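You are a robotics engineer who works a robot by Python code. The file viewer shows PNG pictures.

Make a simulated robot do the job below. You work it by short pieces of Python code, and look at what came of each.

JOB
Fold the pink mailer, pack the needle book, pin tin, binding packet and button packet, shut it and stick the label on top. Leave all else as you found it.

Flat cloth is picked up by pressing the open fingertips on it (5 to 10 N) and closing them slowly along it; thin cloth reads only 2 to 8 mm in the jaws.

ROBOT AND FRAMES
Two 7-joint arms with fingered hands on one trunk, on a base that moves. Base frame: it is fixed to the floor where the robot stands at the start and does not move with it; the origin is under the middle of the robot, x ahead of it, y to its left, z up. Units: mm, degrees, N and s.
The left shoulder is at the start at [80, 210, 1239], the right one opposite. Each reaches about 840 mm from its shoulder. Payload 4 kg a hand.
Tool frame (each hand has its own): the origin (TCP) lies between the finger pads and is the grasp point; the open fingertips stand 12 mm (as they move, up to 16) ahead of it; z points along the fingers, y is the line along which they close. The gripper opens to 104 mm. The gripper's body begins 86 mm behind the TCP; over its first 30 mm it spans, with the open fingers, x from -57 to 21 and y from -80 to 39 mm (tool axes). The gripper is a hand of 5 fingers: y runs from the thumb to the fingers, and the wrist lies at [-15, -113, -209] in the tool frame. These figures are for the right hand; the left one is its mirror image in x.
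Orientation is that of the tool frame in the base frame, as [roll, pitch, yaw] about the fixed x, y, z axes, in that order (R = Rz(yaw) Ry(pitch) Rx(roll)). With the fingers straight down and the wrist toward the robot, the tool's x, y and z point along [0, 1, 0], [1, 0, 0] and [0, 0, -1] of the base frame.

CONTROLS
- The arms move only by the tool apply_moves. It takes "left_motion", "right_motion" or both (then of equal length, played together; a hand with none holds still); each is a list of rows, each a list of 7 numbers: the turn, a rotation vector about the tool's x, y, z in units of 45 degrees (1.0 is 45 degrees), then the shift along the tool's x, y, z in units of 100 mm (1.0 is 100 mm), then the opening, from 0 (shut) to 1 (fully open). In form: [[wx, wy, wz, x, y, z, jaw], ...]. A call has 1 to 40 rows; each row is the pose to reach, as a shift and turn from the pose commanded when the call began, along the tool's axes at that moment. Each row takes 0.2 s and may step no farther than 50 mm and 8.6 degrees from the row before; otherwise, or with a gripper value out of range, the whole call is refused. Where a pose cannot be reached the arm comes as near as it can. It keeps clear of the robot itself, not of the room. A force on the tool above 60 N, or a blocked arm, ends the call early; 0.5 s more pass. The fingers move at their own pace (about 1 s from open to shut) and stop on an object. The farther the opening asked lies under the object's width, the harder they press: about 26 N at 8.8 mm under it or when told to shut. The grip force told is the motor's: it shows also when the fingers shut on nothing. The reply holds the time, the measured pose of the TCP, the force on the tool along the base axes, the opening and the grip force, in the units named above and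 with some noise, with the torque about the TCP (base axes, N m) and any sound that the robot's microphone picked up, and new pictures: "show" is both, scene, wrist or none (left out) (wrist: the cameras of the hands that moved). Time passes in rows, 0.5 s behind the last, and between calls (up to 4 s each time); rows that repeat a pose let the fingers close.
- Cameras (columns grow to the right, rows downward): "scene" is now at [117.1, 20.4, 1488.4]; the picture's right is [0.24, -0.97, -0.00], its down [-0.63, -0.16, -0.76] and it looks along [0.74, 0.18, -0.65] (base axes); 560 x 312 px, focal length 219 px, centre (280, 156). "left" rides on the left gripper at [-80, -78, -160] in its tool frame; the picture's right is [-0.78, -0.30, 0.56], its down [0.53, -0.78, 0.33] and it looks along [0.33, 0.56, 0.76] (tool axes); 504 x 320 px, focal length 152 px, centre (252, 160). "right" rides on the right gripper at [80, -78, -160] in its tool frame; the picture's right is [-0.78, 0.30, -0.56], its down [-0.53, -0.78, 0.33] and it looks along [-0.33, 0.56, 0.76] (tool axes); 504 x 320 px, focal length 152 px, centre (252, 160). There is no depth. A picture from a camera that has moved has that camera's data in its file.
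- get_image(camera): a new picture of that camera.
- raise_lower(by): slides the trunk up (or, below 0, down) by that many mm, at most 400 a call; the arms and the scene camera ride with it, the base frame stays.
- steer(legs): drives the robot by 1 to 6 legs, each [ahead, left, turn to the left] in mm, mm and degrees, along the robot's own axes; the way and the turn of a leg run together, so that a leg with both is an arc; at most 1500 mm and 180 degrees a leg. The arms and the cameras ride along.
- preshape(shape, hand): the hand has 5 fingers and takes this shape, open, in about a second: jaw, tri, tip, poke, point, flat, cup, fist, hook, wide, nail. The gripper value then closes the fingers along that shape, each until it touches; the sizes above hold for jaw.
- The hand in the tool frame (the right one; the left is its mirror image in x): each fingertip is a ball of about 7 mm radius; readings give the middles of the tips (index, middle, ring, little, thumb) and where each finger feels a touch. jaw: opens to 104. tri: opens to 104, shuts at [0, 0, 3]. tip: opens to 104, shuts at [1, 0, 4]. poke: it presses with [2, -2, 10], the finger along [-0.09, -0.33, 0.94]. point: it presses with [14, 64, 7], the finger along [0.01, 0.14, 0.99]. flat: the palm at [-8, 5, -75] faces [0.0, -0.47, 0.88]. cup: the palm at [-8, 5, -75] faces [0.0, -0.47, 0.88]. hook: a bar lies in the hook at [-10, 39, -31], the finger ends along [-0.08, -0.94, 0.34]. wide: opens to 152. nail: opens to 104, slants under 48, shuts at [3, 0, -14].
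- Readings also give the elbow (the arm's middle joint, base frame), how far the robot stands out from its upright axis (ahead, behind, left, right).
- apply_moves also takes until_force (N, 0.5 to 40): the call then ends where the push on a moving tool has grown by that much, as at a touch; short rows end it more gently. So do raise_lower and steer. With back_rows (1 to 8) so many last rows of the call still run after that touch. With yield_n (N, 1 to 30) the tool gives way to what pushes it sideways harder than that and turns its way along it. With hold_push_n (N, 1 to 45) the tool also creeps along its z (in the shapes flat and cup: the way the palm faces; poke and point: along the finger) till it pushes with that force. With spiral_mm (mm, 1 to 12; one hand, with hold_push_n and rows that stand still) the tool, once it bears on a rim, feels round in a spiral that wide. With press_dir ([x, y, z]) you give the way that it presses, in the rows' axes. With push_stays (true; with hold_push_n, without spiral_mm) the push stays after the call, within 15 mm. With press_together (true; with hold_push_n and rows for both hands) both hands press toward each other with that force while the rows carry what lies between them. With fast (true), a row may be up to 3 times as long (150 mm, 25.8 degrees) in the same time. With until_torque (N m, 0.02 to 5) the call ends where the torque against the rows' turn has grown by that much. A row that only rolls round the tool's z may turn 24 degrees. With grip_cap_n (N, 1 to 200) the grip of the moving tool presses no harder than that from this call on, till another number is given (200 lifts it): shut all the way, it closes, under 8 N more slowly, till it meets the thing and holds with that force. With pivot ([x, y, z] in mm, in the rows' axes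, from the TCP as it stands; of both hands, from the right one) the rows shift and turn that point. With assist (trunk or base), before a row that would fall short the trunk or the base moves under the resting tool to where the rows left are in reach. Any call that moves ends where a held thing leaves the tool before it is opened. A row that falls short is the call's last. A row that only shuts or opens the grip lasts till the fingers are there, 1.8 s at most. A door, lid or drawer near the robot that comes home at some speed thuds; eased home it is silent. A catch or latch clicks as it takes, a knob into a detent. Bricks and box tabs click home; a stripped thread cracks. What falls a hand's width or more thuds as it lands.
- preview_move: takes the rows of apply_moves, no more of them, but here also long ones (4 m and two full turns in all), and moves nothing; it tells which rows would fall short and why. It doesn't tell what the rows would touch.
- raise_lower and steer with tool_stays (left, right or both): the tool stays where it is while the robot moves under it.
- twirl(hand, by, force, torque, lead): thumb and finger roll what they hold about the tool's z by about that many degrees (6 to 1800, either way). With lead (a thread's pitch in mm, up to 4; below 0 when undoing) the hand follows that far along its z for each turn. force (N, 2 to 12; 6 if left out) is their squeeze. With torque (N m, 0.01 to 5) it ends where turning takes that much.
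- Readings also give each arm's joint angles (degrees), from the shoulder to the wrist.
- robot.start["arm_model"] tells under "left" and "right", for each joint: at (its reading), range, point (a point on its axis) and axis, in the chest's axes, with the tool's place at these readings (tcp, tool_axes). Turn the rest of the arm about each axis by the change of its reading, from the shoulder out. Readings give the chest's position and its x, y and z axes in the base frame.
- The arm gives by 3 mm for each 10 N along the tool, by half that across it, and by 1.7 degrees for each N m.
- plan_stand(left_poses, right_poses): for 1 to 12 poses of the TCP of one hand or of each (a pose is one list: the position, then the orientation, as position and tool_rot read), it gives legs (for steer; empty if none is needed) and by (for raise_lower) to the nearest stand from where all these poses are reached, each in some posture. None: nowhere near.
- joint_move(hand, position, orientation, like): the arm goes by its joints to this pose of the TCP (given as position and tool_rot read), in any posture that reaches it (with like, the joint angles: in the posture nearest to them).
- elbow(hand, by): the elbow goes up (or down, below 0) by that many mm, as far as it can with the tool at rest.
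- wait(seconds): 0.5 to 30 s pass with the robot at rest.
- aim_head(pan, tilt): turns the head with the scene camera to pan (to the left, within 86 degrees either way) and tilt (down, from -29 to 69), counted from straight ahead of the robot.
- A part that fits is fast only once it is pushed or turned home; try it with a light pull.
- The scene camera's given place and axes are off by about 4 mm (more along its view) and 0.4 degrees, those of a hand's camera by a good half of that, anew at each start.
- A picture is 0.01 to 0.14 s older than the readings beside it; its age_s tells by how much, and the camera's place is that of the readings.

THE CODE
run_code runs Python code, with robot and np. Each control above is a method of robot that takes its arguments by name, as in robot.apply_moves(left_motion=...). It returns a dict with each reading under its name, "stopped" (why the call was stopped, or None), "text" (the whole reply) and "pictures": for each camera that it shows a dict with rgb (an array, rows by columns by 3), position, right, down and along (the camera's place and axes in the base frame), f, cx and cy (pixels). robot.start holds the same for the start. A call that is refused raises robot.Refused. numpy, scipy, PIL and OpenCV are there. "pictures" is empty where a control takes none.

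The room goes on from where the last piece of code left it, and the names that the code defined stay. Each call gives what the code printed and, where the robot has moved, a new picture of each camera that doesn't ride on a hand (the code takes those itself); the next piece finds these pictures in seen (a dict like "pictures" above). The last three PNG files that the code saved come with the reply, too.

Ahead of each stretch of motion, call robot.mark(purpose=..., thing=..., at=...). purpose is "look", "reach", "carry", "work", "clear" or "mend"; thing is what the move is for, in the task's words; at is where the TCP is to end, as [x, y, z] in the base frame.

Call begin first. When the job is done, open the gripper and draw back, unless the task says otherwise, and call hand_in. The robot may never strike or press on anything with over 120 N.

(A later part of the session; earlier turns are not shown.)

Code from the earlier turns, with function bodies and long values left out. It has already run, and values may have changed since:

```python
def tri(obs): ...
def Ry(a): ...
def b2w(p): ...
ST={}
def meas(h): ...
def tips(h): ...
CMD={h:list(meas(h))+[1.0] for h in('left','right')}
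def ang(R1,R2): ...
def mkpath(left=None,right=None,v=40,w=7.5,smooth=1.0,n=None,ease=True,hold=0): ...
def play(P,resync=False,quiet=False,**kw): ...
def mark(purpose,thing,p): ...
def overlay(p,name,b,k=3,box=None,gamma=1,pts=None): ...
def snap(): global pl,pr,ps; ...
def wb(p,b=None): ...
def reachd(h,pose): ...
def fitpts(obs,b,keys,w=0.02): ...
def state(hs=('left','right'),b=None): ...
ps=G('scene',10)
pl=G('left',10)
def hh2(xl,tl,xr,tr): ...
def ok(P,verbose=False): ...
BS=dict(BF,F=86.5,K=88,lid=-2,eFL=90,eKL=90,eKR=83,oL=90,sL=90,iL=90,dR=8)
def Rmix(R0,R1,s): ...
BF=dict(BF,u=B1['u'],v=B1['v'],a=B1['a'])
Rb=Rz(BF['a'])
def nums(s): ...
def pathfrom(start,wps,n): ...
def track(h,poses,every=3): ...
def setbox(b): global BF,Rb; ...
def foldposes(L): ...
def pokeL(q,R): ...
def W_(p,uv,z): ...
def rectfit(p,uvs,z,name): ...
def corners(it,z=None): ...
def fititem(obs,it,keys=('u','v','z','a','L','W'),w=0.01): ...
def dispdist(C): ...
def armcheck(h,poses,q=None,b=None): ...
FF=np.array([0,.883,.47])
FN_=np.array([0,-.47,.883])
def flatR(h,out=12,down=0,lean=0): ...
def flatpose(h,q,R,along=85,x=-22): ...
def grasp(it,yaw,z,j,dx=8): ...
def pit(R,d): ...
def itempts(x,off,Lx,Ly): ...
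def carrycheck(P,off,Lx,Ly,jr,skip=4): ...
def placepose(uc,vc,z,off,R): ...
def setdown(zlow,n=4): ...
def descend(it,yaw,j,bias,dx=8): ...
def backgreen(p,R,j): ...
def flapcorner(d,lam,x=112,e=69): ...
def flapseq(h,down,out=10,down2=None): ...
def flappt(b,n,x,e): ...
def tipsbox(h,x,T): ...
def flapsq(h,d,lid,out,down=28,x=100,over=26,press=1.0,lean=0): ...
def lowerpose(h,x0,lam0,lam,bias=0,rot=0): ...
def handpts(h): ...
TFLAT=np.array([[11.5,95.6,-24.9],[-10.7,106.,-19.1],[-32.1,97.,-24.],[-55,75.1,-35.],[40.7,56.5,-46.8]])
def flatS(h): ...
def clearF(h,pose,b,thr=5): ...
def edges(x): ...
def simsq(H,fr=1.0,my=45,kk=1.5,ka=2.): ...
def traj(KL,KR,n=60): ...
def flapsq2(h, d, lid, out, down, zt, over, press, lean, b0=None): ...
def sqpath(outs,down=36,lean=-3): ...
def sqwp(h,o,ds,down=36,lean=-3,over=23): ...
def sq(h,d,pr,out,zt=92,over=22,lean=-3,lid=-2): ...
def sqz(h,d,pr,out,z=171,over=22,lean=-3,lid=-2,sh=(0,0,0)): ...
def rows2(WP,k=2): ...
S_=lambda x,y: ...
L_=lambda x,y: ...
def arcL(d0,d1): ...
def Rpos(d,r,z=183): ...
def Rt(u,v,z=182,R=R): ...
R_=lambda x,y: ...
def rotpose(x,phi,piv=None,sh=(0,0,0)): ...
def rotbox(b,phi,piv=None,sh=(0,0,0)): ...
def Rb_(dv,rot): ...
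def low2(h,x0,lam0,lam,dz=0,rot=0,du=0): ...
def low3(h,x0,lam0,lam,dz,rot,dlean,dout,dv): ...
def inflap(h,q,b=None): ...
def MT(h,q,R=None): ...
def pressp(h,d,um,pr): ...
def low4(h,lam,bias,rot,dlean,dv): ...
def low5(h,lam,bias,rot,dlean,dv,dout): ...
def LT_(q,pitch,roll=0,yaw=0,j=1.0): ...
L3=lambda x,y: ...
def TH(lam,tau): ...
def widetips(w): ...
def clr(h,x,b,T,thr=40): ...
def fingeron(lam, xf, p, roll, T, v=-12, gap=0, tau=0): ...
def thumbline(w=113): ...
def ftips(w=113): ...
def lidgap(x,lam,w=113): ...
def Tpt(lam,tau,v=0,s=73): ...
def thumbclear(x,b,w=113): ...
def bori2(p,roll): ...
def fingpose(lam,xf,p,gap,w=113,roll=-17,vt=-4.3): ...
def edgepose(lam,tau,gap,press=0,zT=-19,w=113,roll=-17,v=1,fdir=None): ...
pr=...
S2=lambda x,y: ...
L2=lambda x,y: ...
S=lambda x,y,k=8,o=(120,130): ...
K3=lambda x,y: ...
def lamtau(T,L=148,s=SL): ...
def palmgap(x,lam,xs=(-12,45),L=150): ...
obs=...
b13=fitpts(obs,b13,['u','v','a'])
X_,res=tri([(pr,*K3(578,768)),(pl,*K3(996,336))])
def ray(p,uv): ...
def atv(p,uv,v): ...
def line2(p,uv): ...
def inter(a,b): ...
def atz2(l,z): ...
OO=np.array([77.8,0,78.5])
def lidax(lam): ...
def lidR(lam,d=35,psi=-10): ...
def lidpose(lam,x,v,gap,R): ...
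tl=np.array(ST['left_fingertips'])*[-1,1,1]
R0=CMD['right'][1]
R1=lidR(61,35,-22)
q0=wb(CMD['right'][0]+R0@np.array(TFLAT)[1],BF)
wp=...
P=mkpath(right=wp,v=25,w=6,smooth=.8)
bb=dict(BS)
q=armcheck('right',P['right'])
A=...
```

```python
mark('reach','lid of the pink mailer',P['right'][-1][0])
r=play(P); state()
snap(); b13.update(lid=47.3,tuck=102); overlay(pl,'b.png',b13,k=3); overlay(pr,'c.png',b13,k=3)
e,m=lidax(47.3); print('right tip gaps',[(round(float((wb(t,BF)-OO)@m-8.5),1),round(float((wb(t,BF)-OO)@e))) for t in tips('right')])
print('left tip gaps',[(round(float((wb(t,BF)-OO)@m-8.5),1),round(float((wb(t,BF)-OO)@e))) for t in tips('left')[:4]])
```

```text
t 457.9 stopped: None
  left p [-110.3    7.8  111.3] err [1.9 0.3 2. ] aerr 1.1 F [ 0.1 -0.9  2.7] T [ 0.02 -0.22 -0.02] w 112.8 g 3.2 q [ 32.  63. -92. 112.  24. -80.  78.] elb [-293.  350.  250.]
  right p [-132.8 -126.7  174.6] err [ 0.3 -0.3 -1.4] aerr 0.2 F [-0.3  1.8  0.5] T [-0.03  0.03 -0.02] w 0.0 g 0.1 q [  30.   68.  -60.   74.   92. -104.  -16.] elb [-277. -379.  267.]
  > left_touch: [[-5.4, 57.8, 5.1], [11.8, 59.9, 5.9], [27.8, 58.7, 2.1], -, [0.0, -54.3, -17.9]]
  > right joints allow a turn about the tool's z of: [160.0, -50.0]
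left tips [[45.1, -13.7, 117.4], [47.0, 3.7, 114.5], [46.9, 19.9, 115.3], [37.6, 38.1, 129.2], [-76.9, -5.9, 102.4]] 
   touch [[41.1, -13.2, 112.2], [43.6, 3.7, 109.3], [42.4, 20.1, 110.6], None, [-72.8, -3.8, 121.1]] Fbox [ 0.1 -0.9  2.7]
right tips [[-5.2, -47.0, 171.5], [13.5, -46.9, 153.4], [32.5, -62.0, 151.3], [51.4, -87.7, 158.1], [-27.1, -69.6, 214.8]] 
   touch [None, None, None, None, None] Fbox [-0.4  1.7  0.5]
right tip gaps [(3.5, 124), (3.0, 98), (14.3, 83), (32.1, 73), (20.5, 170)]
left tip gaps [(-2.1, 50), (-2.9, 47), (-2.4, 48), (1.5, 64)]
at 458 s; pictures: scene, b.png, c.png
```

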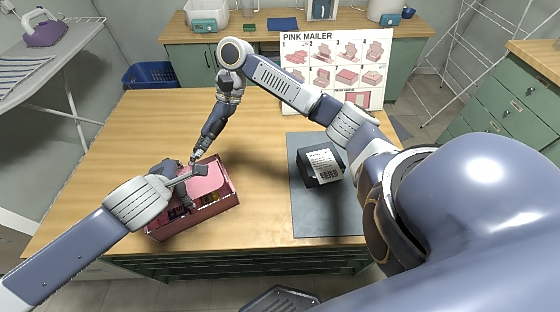

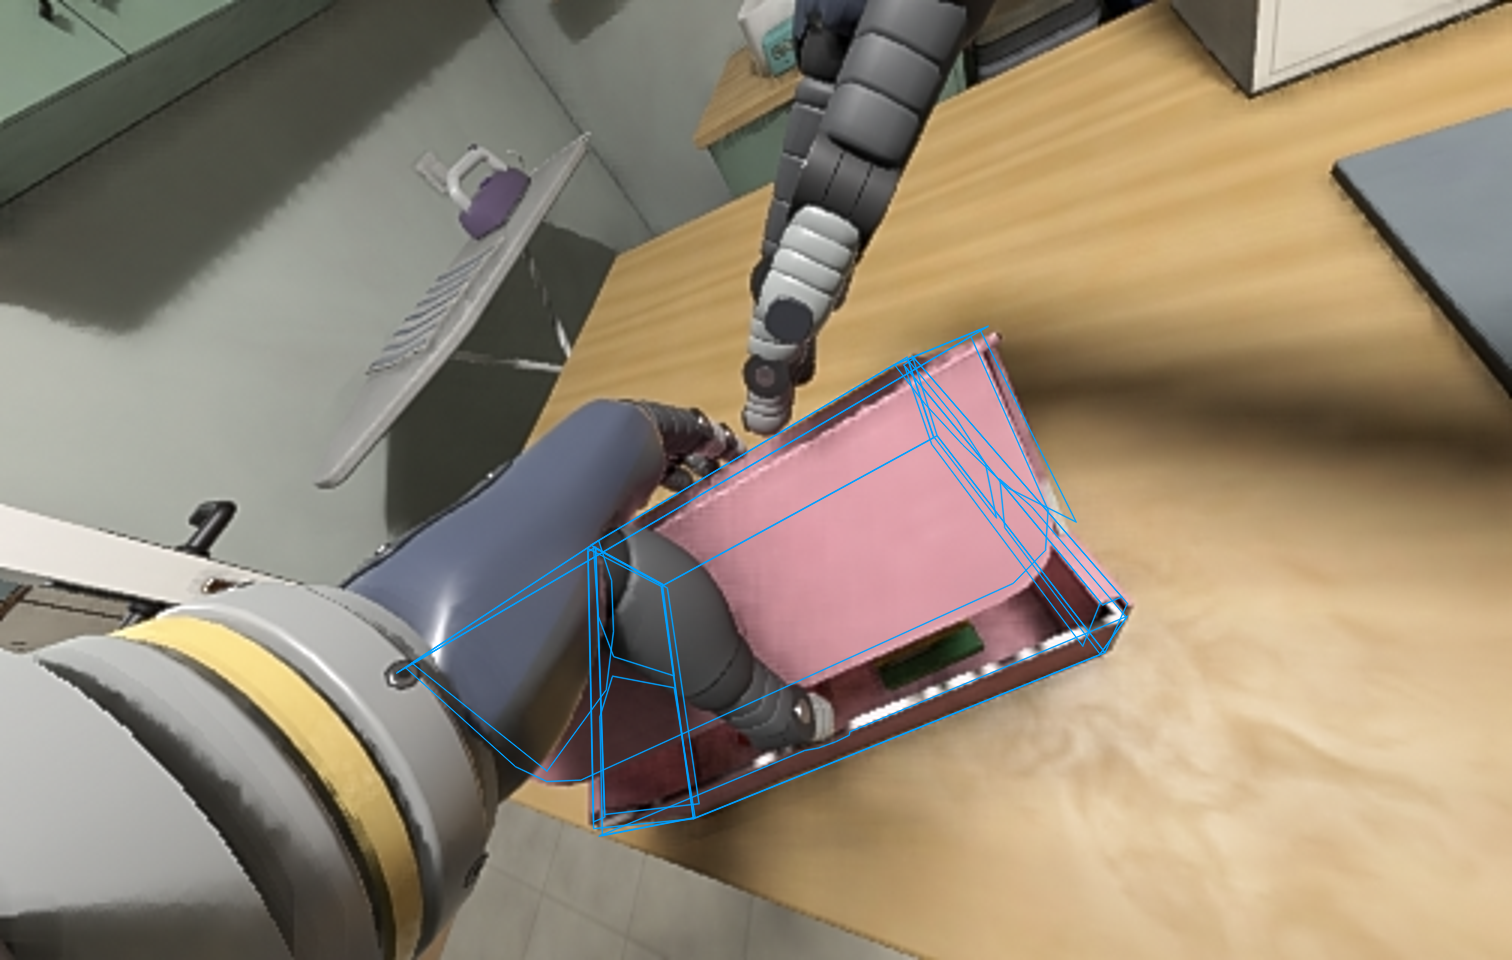

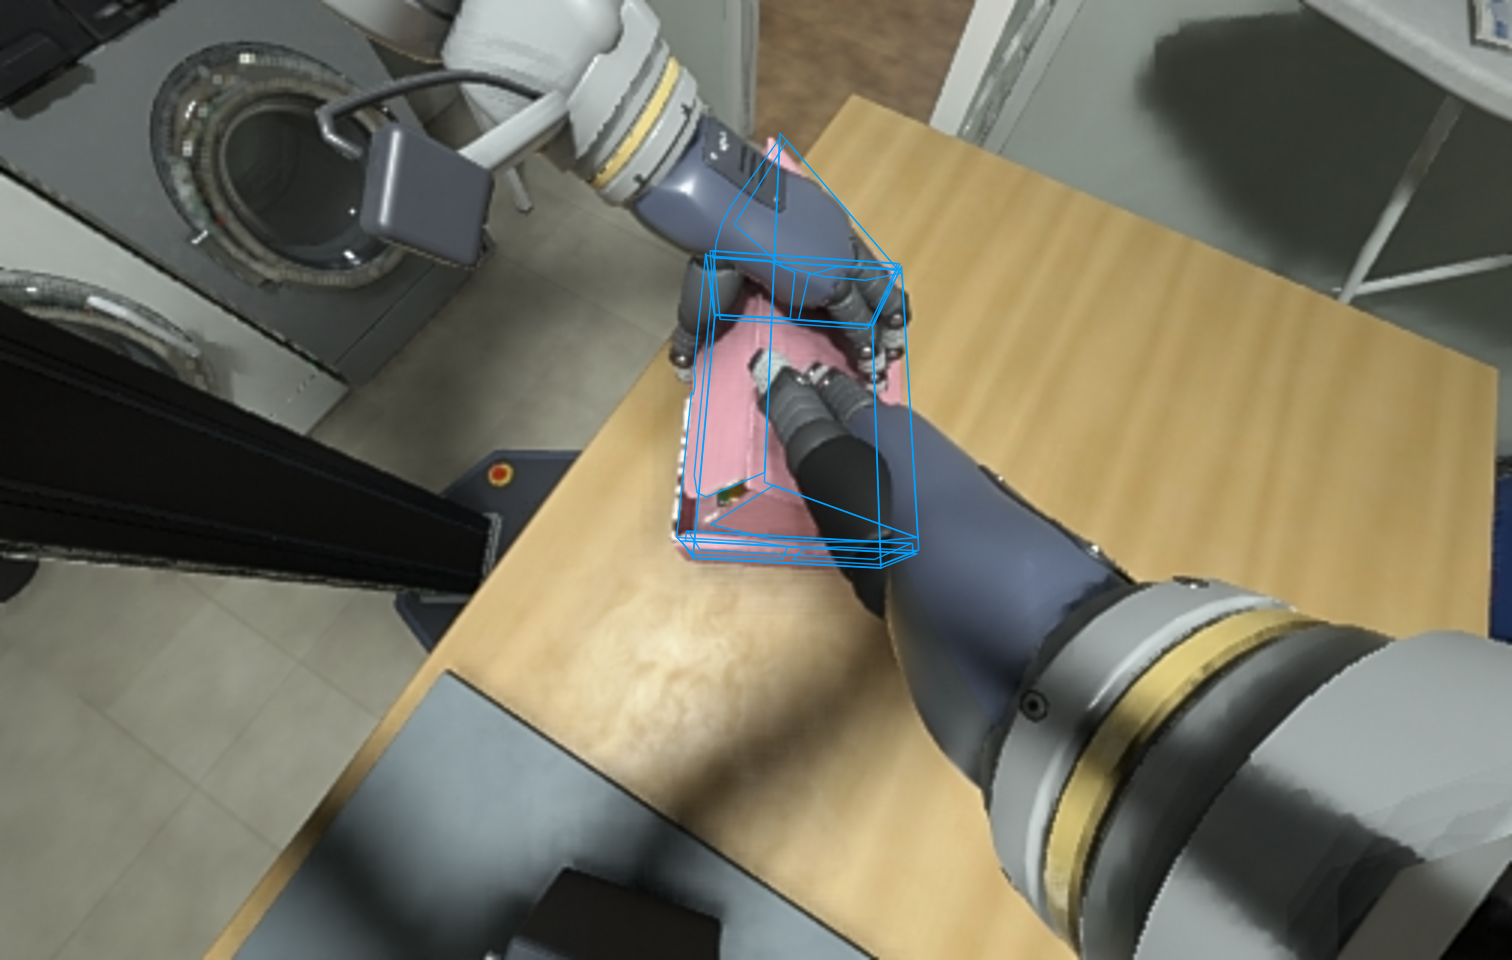

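```python
xl=[CMD['left'][0].copy(),CMD['left'][1].copy(),CMD['left'][2]]
tt=xl[0]+xl[1]@thumbline()[0][0]
def lpose(du,dz,dp):
    R=Rb@Ry(-dp)@Rb.T@xl[1]; return [tt+Rb@np.array([du,0,dz])-R@thumbline()[0][0],R,xl[2]]
Ls=[lpose(3.5*s,-11.5*s,2*s) for s in (.15,.45,.8,1,1,1,1,1,1,1)]
lams=[46.5,48.5,51,53.5,56,58.5,61,63.5,66,67]
Rs=[lidpose(l,100,-46,0,lidR(61+(l-47.3)*.9,35,-22+(l-47.3)*.2))[0] for l in lams]
P={'left':Ls,'right':Rs}
print([hh2(a,tl,b,np.array(TFLAT)) for a,b in zip(Ls,Rs)][::3])
mark('work','shut the mailer: guide the tuck inside the front wall',Rs[-1][0])
if ok(P):
    r=play(P,until_force=16); state()
    snap(); b14=dict(b13,lid=63,tuck=106); overlay(ps,'a.png',None,k=8,box=(120,130,250,250)); overlay(pl,'b.png',None,k=6,box=(160,90,400,290)); overlay(pr,'c.png',None,k=7,box=(190,30,350,210))
```

```text
[(25, 'index', 'middletip'), (29, 'index', 'middletip'), (37, 'index', 'middletip'), (42, 'thumb', 'indextip')]
t 460.7 stopped: None
  left p [-109.7    7.2   98.2] err [-0.8 -0.2 -1.8] aerr 0.3 F [-4.2  0.5 -0.2] T [-0.02 -0.08 -0.02] w 112.7 g 3.3 q [ 33.  61. -94. 111.  20. -78.  79.] elb [-300.  351.  246.]
  right p [-153.4 -128.2  129.8] err [0.5 0.5 0.4] aerr 1.1 F [2.3 0.  4.4] T [ 0.33 -0.1  -0.27] w 0.0 g 0.0 q [ 41.  57. -64.  95.  78. -94. -22.] elb [-329. -403.  216.]
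  > left_touch: [-, -, -, -, [-3.8, -37.0, -48.7]]
  > right_touch: [[12.8, 95.1, -18.0], [-9.0, 105.2, -13.5], -, -, -]
  > left joints allow a turn about the tool's z of: [50.0, -100.0]
  > right joints allow a turn about the tool's z of: [200.0, -140.0]
left tips [[45.4, -14.6, 105.5], [46.3, 2.6, 101.9], [47.4, 19.0, 103.5], [38.0, 37.2, 117.3], [-78.6, -6.6, 89.1]] 
   touch [None, None, None, None, [-59.4, -3.9, 140.0]] Fbox [-4.2  0.3 -0.2]
right tips [[-32.4, -48.6, 137.8], [-9.3, -47.3, 126.8], [10.4, -60.2, 130.5], [27.8, -85.2, 142.1], [-65.4, -73.7, 172.1]] 
   touch [[-35.0, -48.8, 132.7], [-12.8, -46.5, 122.6], None, None, None] Fbox [2.3 0.1 4.4]
at 461 s; pictures: scene, a.png, b.png, c.png
```

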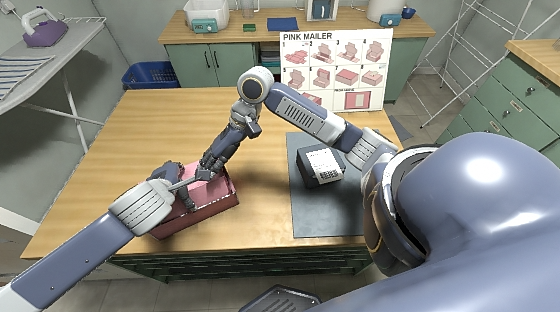

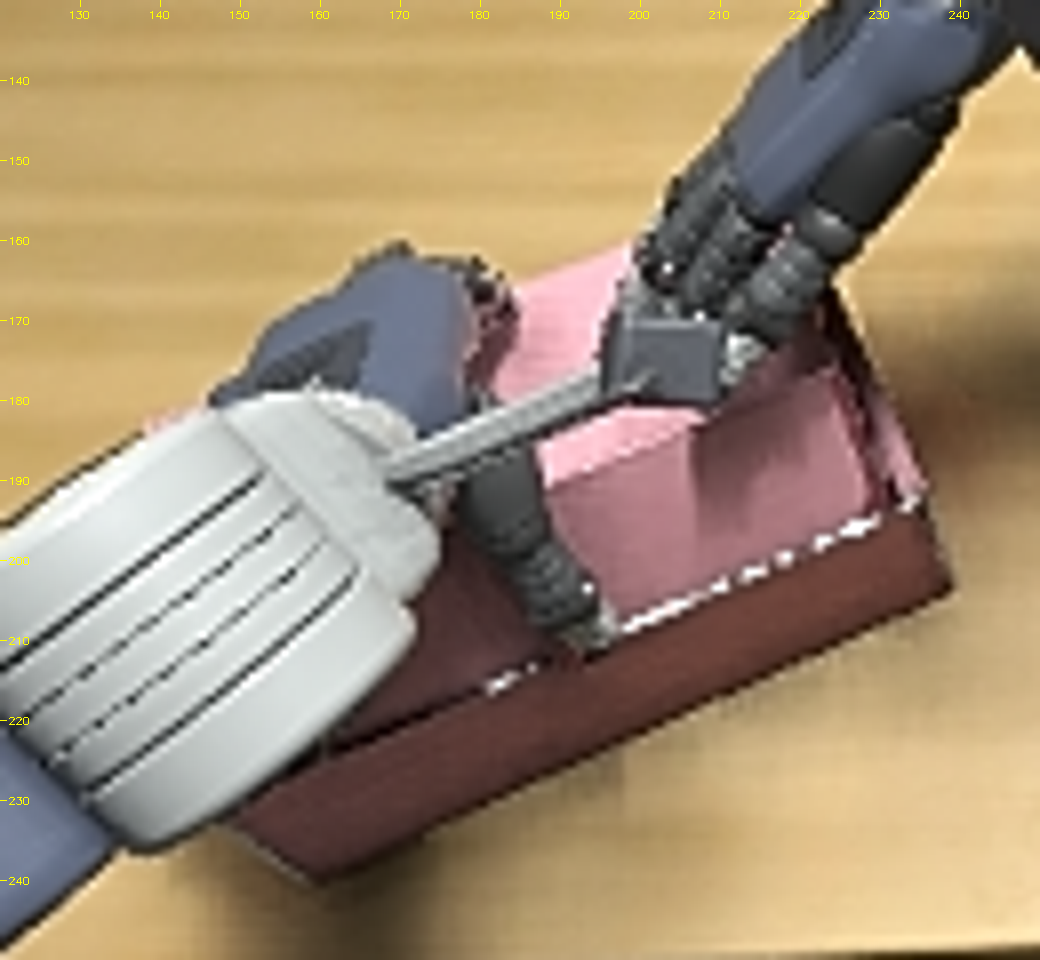

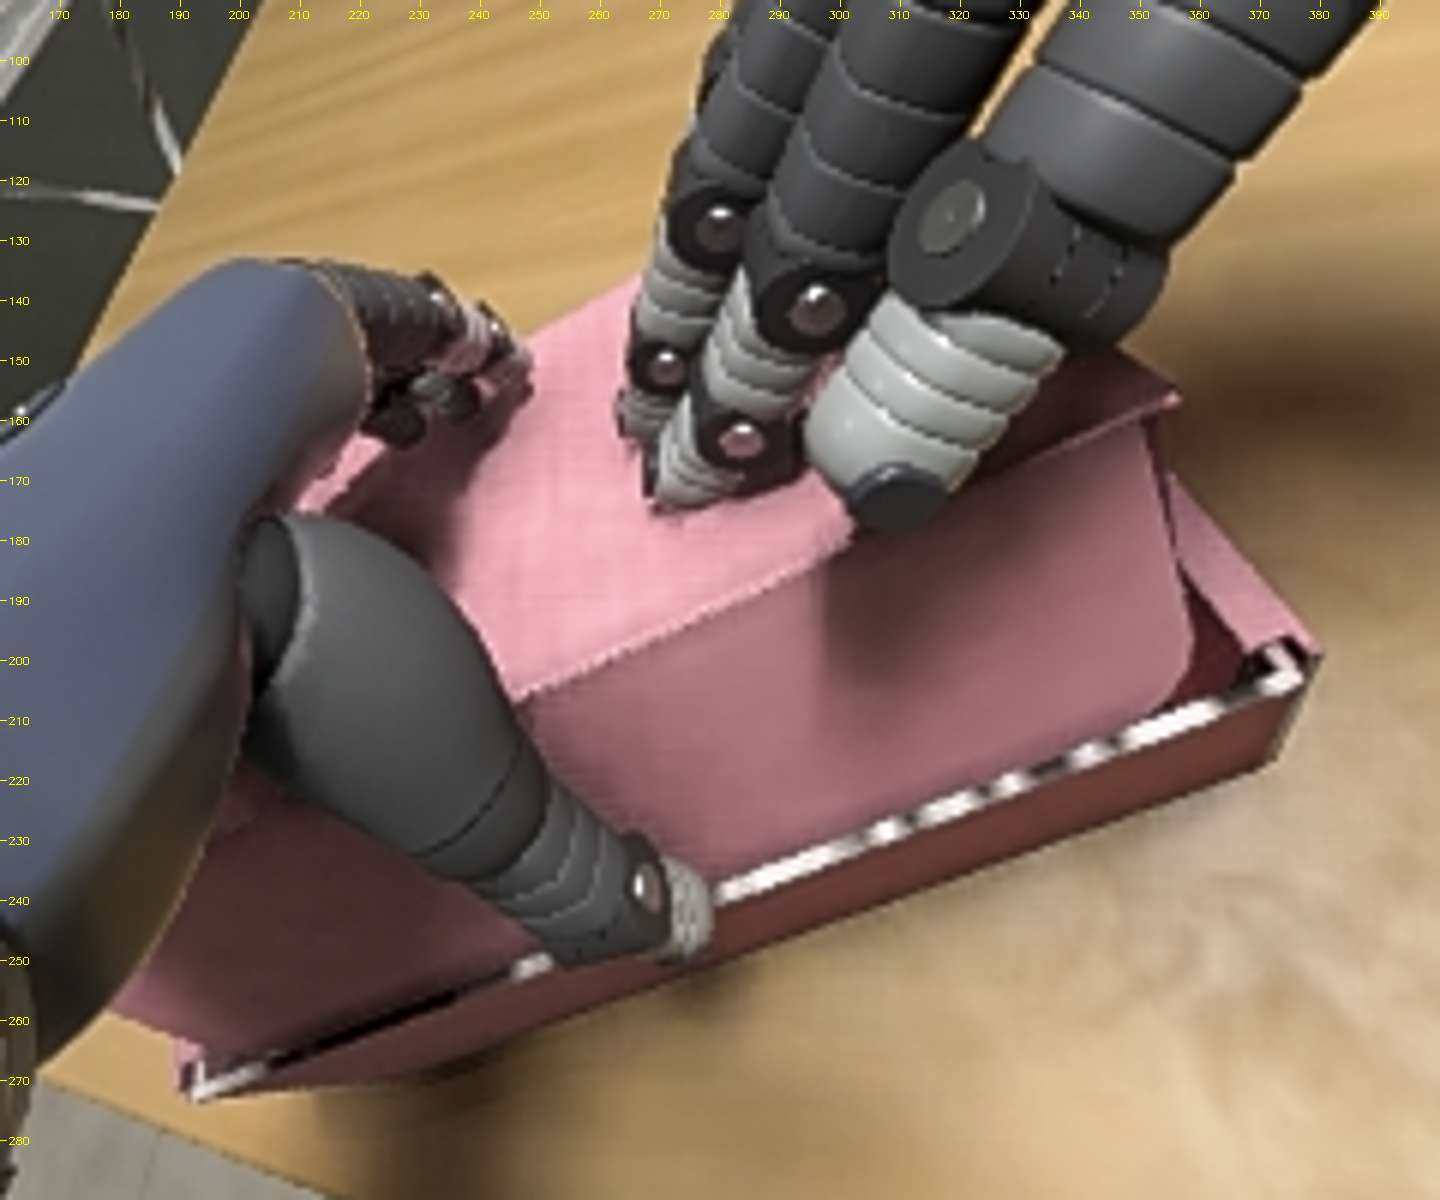

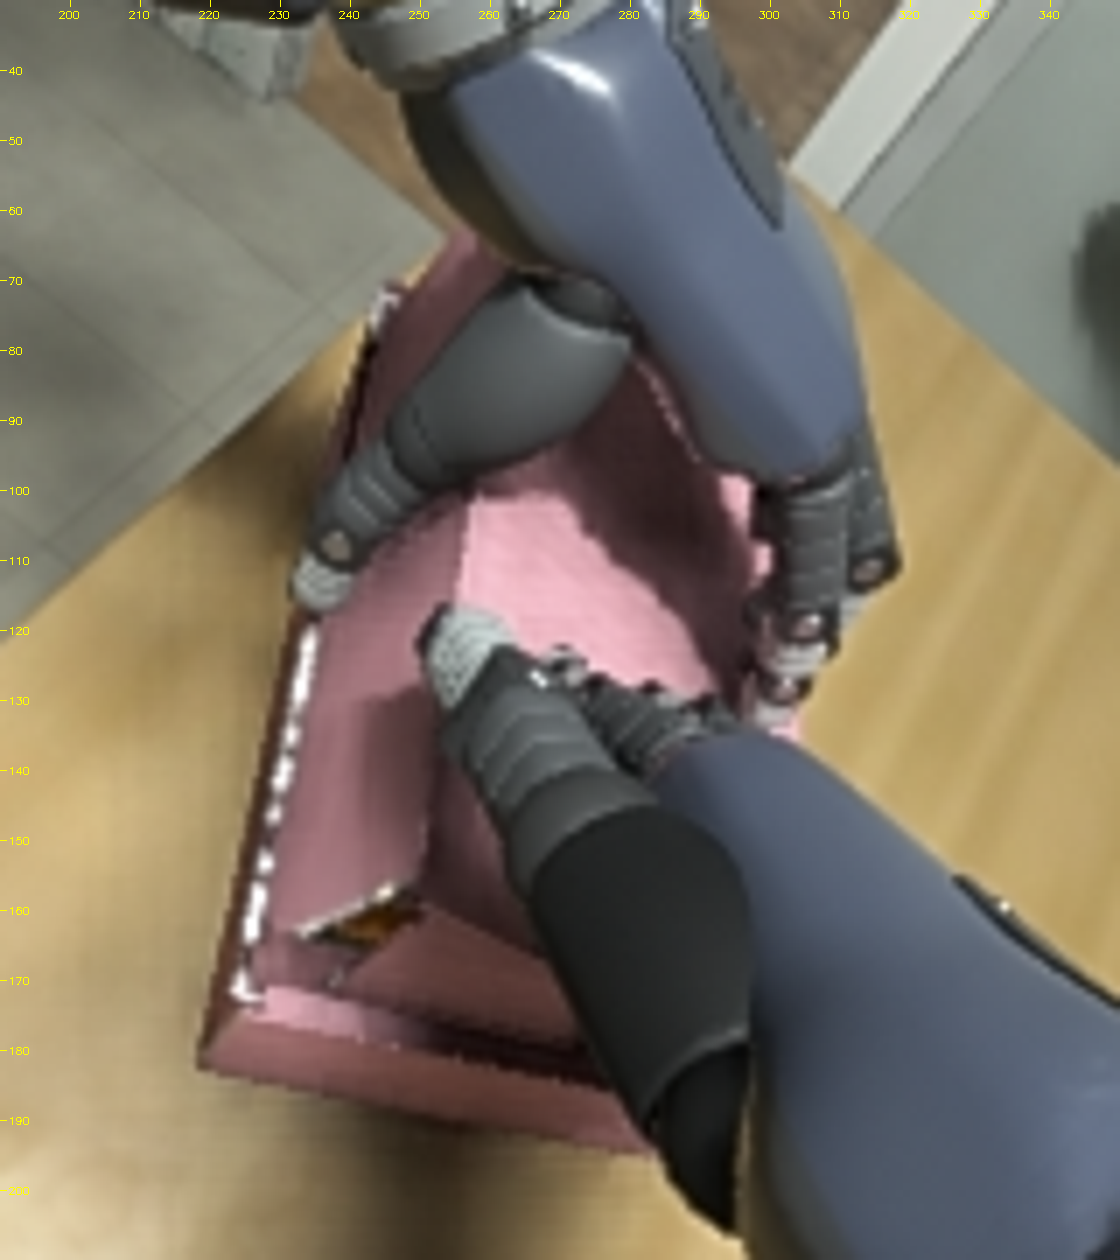

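```python
xl=[CMD['left'][0].copy(),CMD['left'][1].copy(),CMD['left'][2]]
def lsh(d,R=None): return [xl[0]+Rb@np.array(d,float),xl[1] if R is None else R,xl[2]]
Lw=[lsh([-5,0,16]),lsh([-9,4,50]),lsh([-9,50,85]),lsh([-5,130,95])]
lams=[67,67.3,68,69.5,72,75,78,81,84,86.5,88]
Rs=[lidpose(l,100+(l-67)*.0,-46,0,lidR(78.7+(l-67)*.95,35,-18+(l-67)*.3))[0] for l in lams]
Ls=mkpath(left=Lw,n=len(Rs),smooth=.8)['left']
for a,b,l in zip(Ls,Rs,lams): print(l,wb(a[0],BF).round(),hh2(a,tl,b,np.array(TFLAT)),thumbclear(a,dict(BS,lid=l-2,tuck=100)),round(lidgap(a,l-2)[0]))
P={'left':Ls,'right':Rs}; armcheck('right',Rs); armcheck('left',Ls); ok(P,True)
```

```text
67 [-18.  -7. 107.] (42, 'index', 'ringtip') {'tuck': (4.6, -1), 'lid': (12.1, -57), 'front': (13.5, -1)} 8
67.3 [-21.  -6. 124.] (43, 'indextip', 'ringtip') {'tuck': (12.8, -1), 'lid': (19.9, -34), 'front': (30.9, -1)} 23
68 [-24.  -2. 142.] (49, 'indextip', 'ringtip') {'tuck': (19.7, -1), 'lid': (22.6, -6), 'front': (49.6, -1)} 39
69.5 [-24.   9. 157.] (61, 'thumbtip', 'indextip') {'tuck': (23.9, -1), 'lid': (23.9, -1), 'front': (63.5, -1)} 53
72 [-24.  24. 169.] (77, 'thumbtip', 'indextip') {'tuck': (32.2, -1), 'lid': (32.2, -1), 'front': (75.4, -1)} 68
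75 [-24.  40. 179.] (96, 'thumbtip', 'indextip') {'tuck': (45.3, -1), 'lid': (45.3, -1), 'front': (85.8, -1)} 81
78 [-24.  58. 185.] (116, 'thumbtip', 'indextip') {'tuck': (56.2, -1), 'lid': (56.2, -1), 'front': (91.4, -1)} 90
81 [-23.  77. 188.] (135, 'thumbtip', 'indextip') {'tuck': (65.0, -1), 'lid': (65.0, -1), 'front': (94.0, -1)} 96
84 [-22.  96. 190.] (156, 'thumbtip', 'indextip') {'tuck': (74.2, -1), 'lid': (74.2, -1), 'front': (96.4, -1)} 102
86.5 [-21. 114. 192.] (175, 'thumbtip', 'indextip') {'tuck': (83.3, -1), 'lid': (82.8, -1), 'front': (98.5, -1)} 106
88 [-20. 123. 194.] (184, 'thumbtip', 'indextip') {'tuck': (89.6, -1), 'lid': (88.7, -1), 'front': (100.0, -1)} 109
right forearm to disp 66 table 122 box 131; q6 -94..-81 q end [ 53.  47. -76. 107.  61. -81. -36.]
left forearm to disp 357 table 234 box 117; q6 -84..-76 q end [ 58.  70. -79. 121.  46. -76.  56.]
every row is in reach
at 461 s; pictures: scene
```

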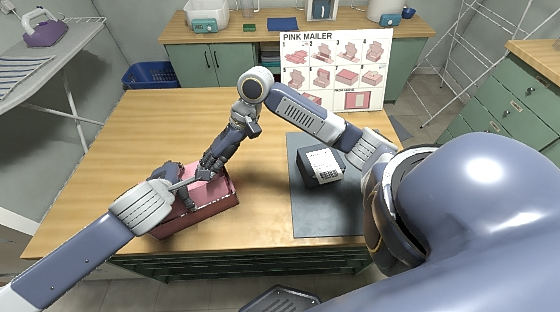

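```python
mark('work','shut the lid of the pink mailer',Rs[-1][0])
r=play(P); state(('right',))
snap(); b14=dict(b13,lid=86,tuck=92); overlay(ps,'a.png',None,k=8,box=(120,130,250,250)); overlay(pl,'b.png',None,k=3); overlay(pr,'c.png',None,k=3)
```

```text
t 461.7 stopped: stopped in row 3 (left hand): the held thing left the tool; the commanded pose is now the measured one
  left p [-111.     7.6  106.7] err [0. 0. 0.] aerr 0.0 F [-0.2 -0.4  0.3] T [-0.01 -0.    0.02] w 112.7 g 0.0 q [ 33.  61. -93. 112.  21. -79.  78.] elb [-295.  353.  243.]
  right p [-153.2 -128.5  129.3] err [0. 0. 0.] aerr 0.0 F [ 0.9 -0.5  0.4] T [ 0.12 -0.08 -0.09] w 0.0 g 0.0 q [ 41.  57. -64.  95.  78. -94. -22.] elb [-329. -403.  216.]
  > right_touch: [-, [-8.9, 107.6, -14.1], -, -, -]
  > left joints allow a turn about the tool's z of: [50.0, -100.0]
  > right joints allow a turn about the tool's z of: [200.0, -140.0]
  > stopped in row 3 (left hand): the held thing left the tool; the commanded pose is now the measured one
right tips [[-32.2, -45.4, 140.4], [-9.0, -44.2, 127.4], [10.4, -60.3, 129.7], [27.9, -85.3, 141.3], [-65.3, -73.9, 171.4]] 
   touch [None, [-12.1, -44.4, 122.0], None, None, None] Fbox [ 0.9 -0.5  0.4]
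at 462 s; pictures: scene, a.png, b.png, c.png
```

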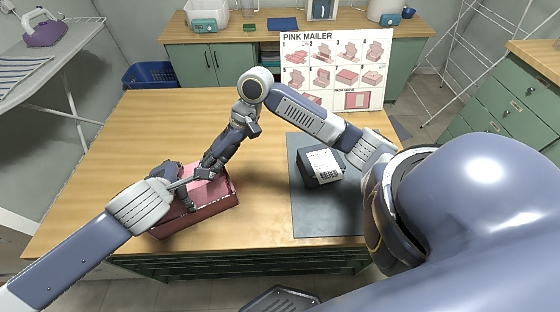

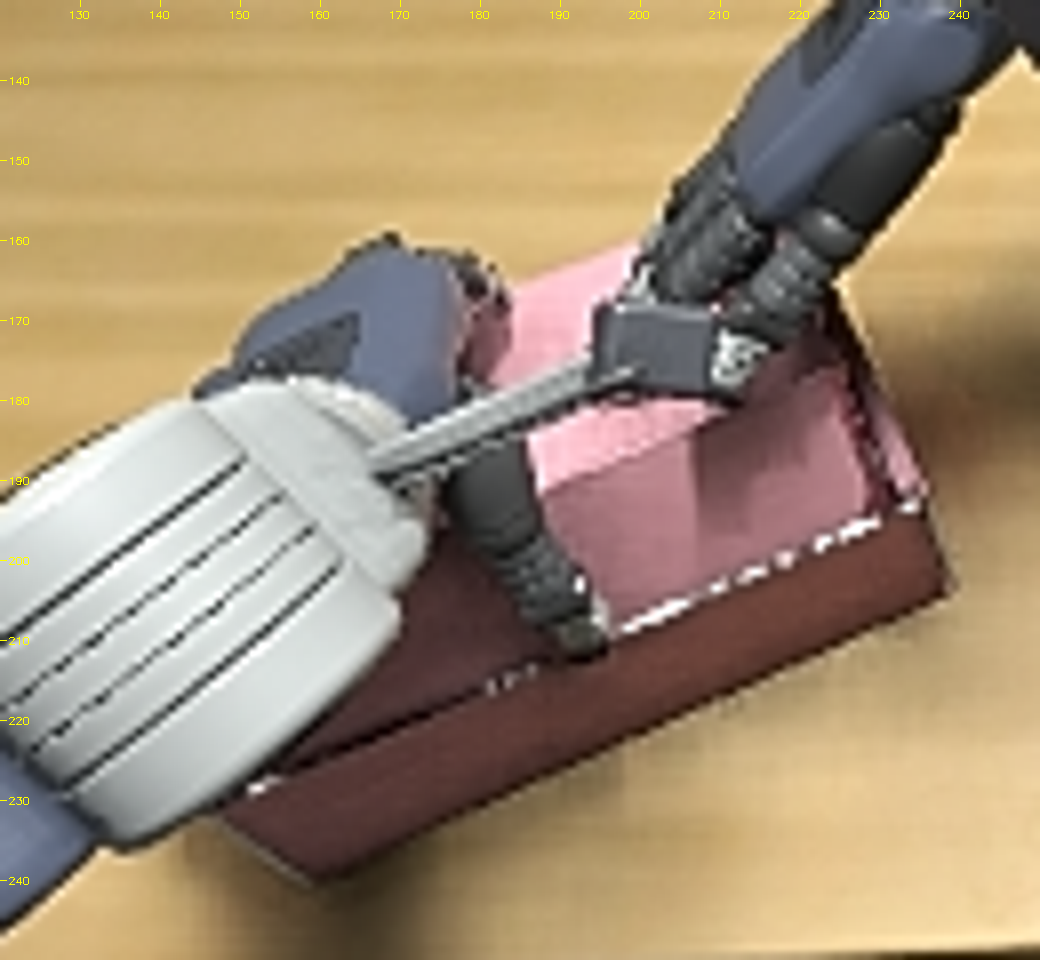

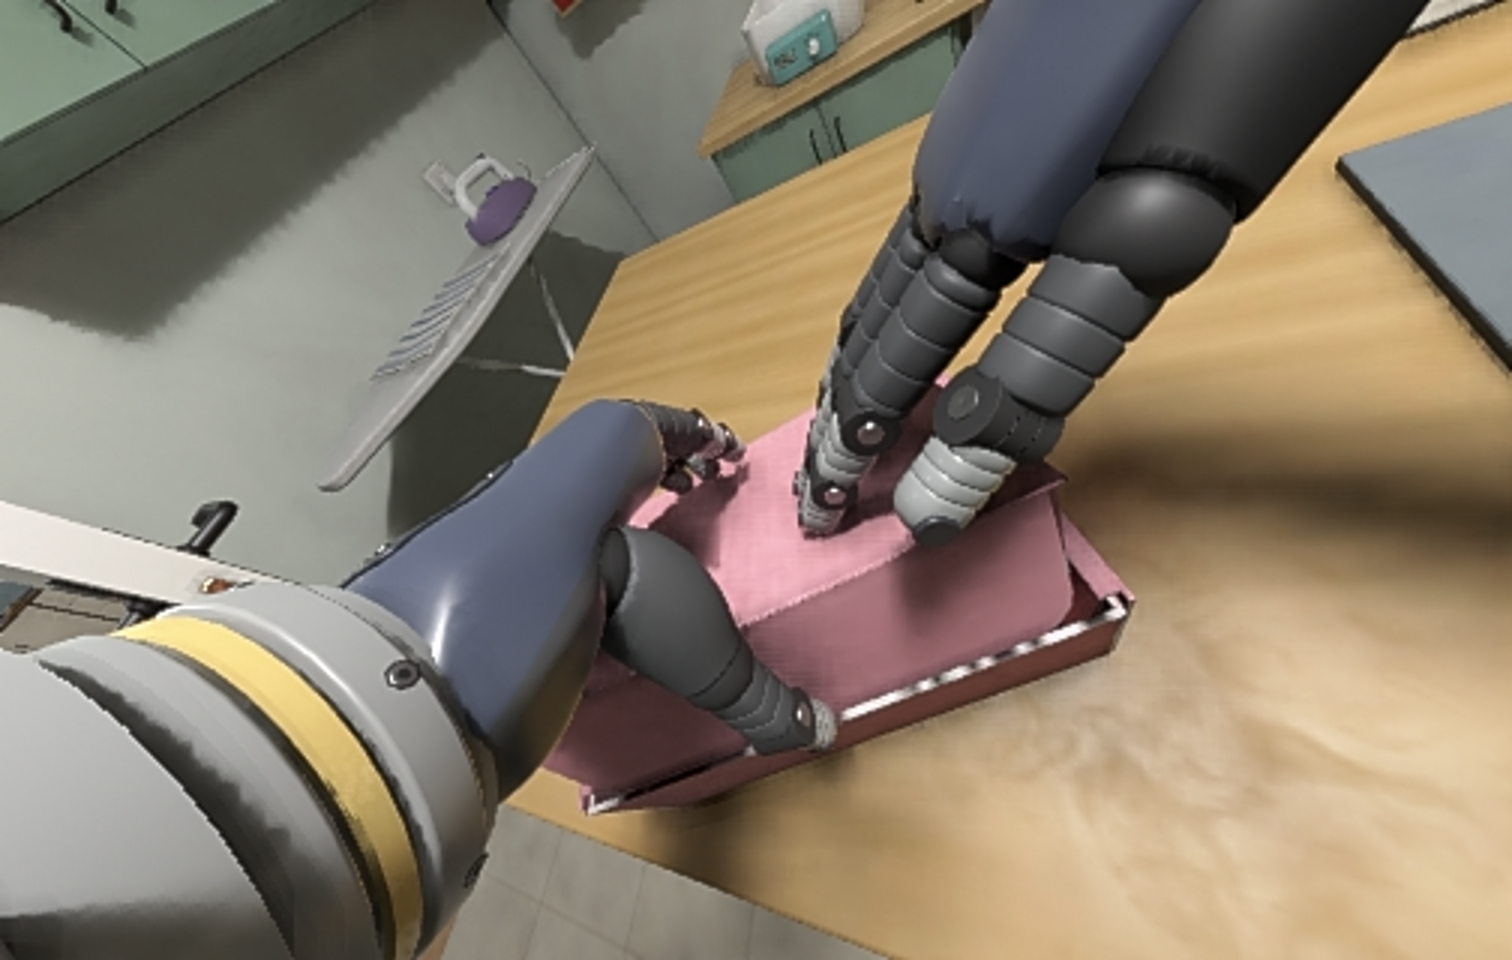

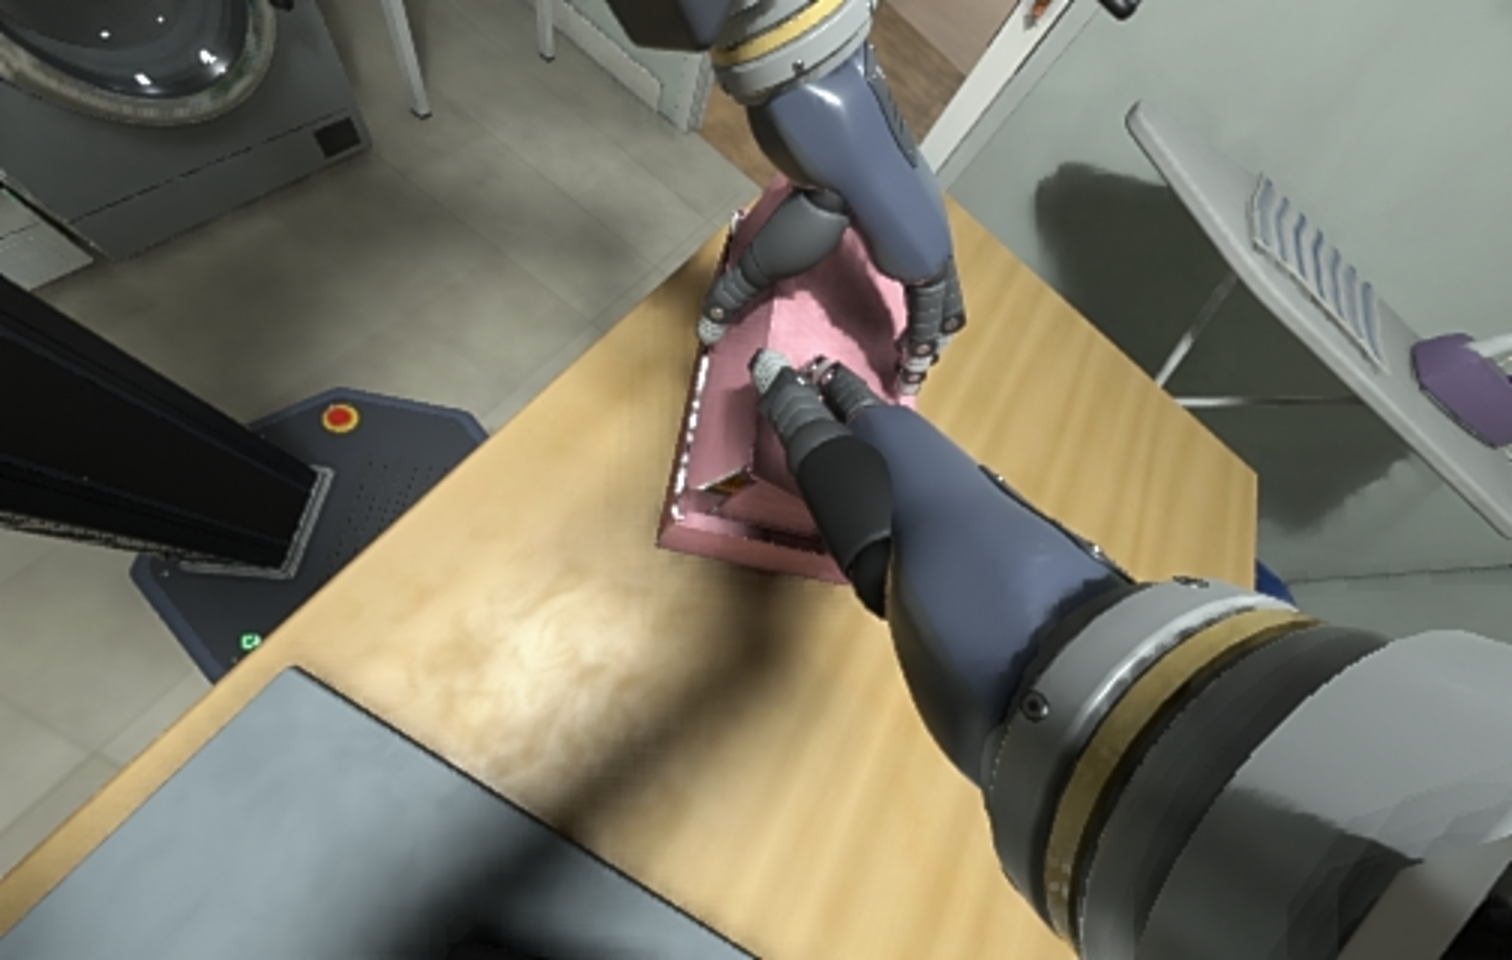

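```python
P={'left':Ls[1:],'right':Rs[1:]}
r=play(P); state(('right',))
snap(); b14=dict(b13,lid=86,tuck=92); overlay(ps,'a.png',None,k=8,box=(120,130,250,250)); overlay(pl,'b.png',None,k=3); overlay(pr,'c.png',None,k=3)
```

```text
t 464.3 stopped: None
  left p [-108.1  138.2  193.4] err [ 0.4  0.7 -1.6] aerr 0.1 F [-0.1 -0.4 -0.1] T [ 0.01 -0.02  0.  ] w 113.1 g 0.1 q [ 58.  70. -79. 121.  46. -76.  56.] elb [-381.  442.  279.]
  right p [-152.6 -132.9   81.3] err [-0.5  0.1  0.2] aerr 0.4 F [0.6 0.  4.1] T [ 0.32 -0.08  0.02] w 0.0 g 0.2 q [ 53.  46. -76. 108.  60. -81. -37.] elb [-393. -407.  176.]
  > right_touch: [[14.2, 96.3, -18.9], [-8.3, 105.6, -14.2], -, -, -]
  > left joints allow a turn about the tool's z of: [220.0, -110.0]
  > right joints allow a turn about the tool's z of: [110.0, -170.0]
right tips [[-47.3, -51.1, 93.0], [-22.3, -46.0, 91.4], [-3.1, -57.9, 101.3], [12.0, -81.0, 118.9], [-86.5, -80.5, 115.0]] 
   touch [[-48.6, -50.4, 88.1], [-24.2, -46.4, 86.1], None, None, None] Fbox [0.6 0.  4.1]
at 464 s; pictures: scene, a.png, b.png, c.png
```

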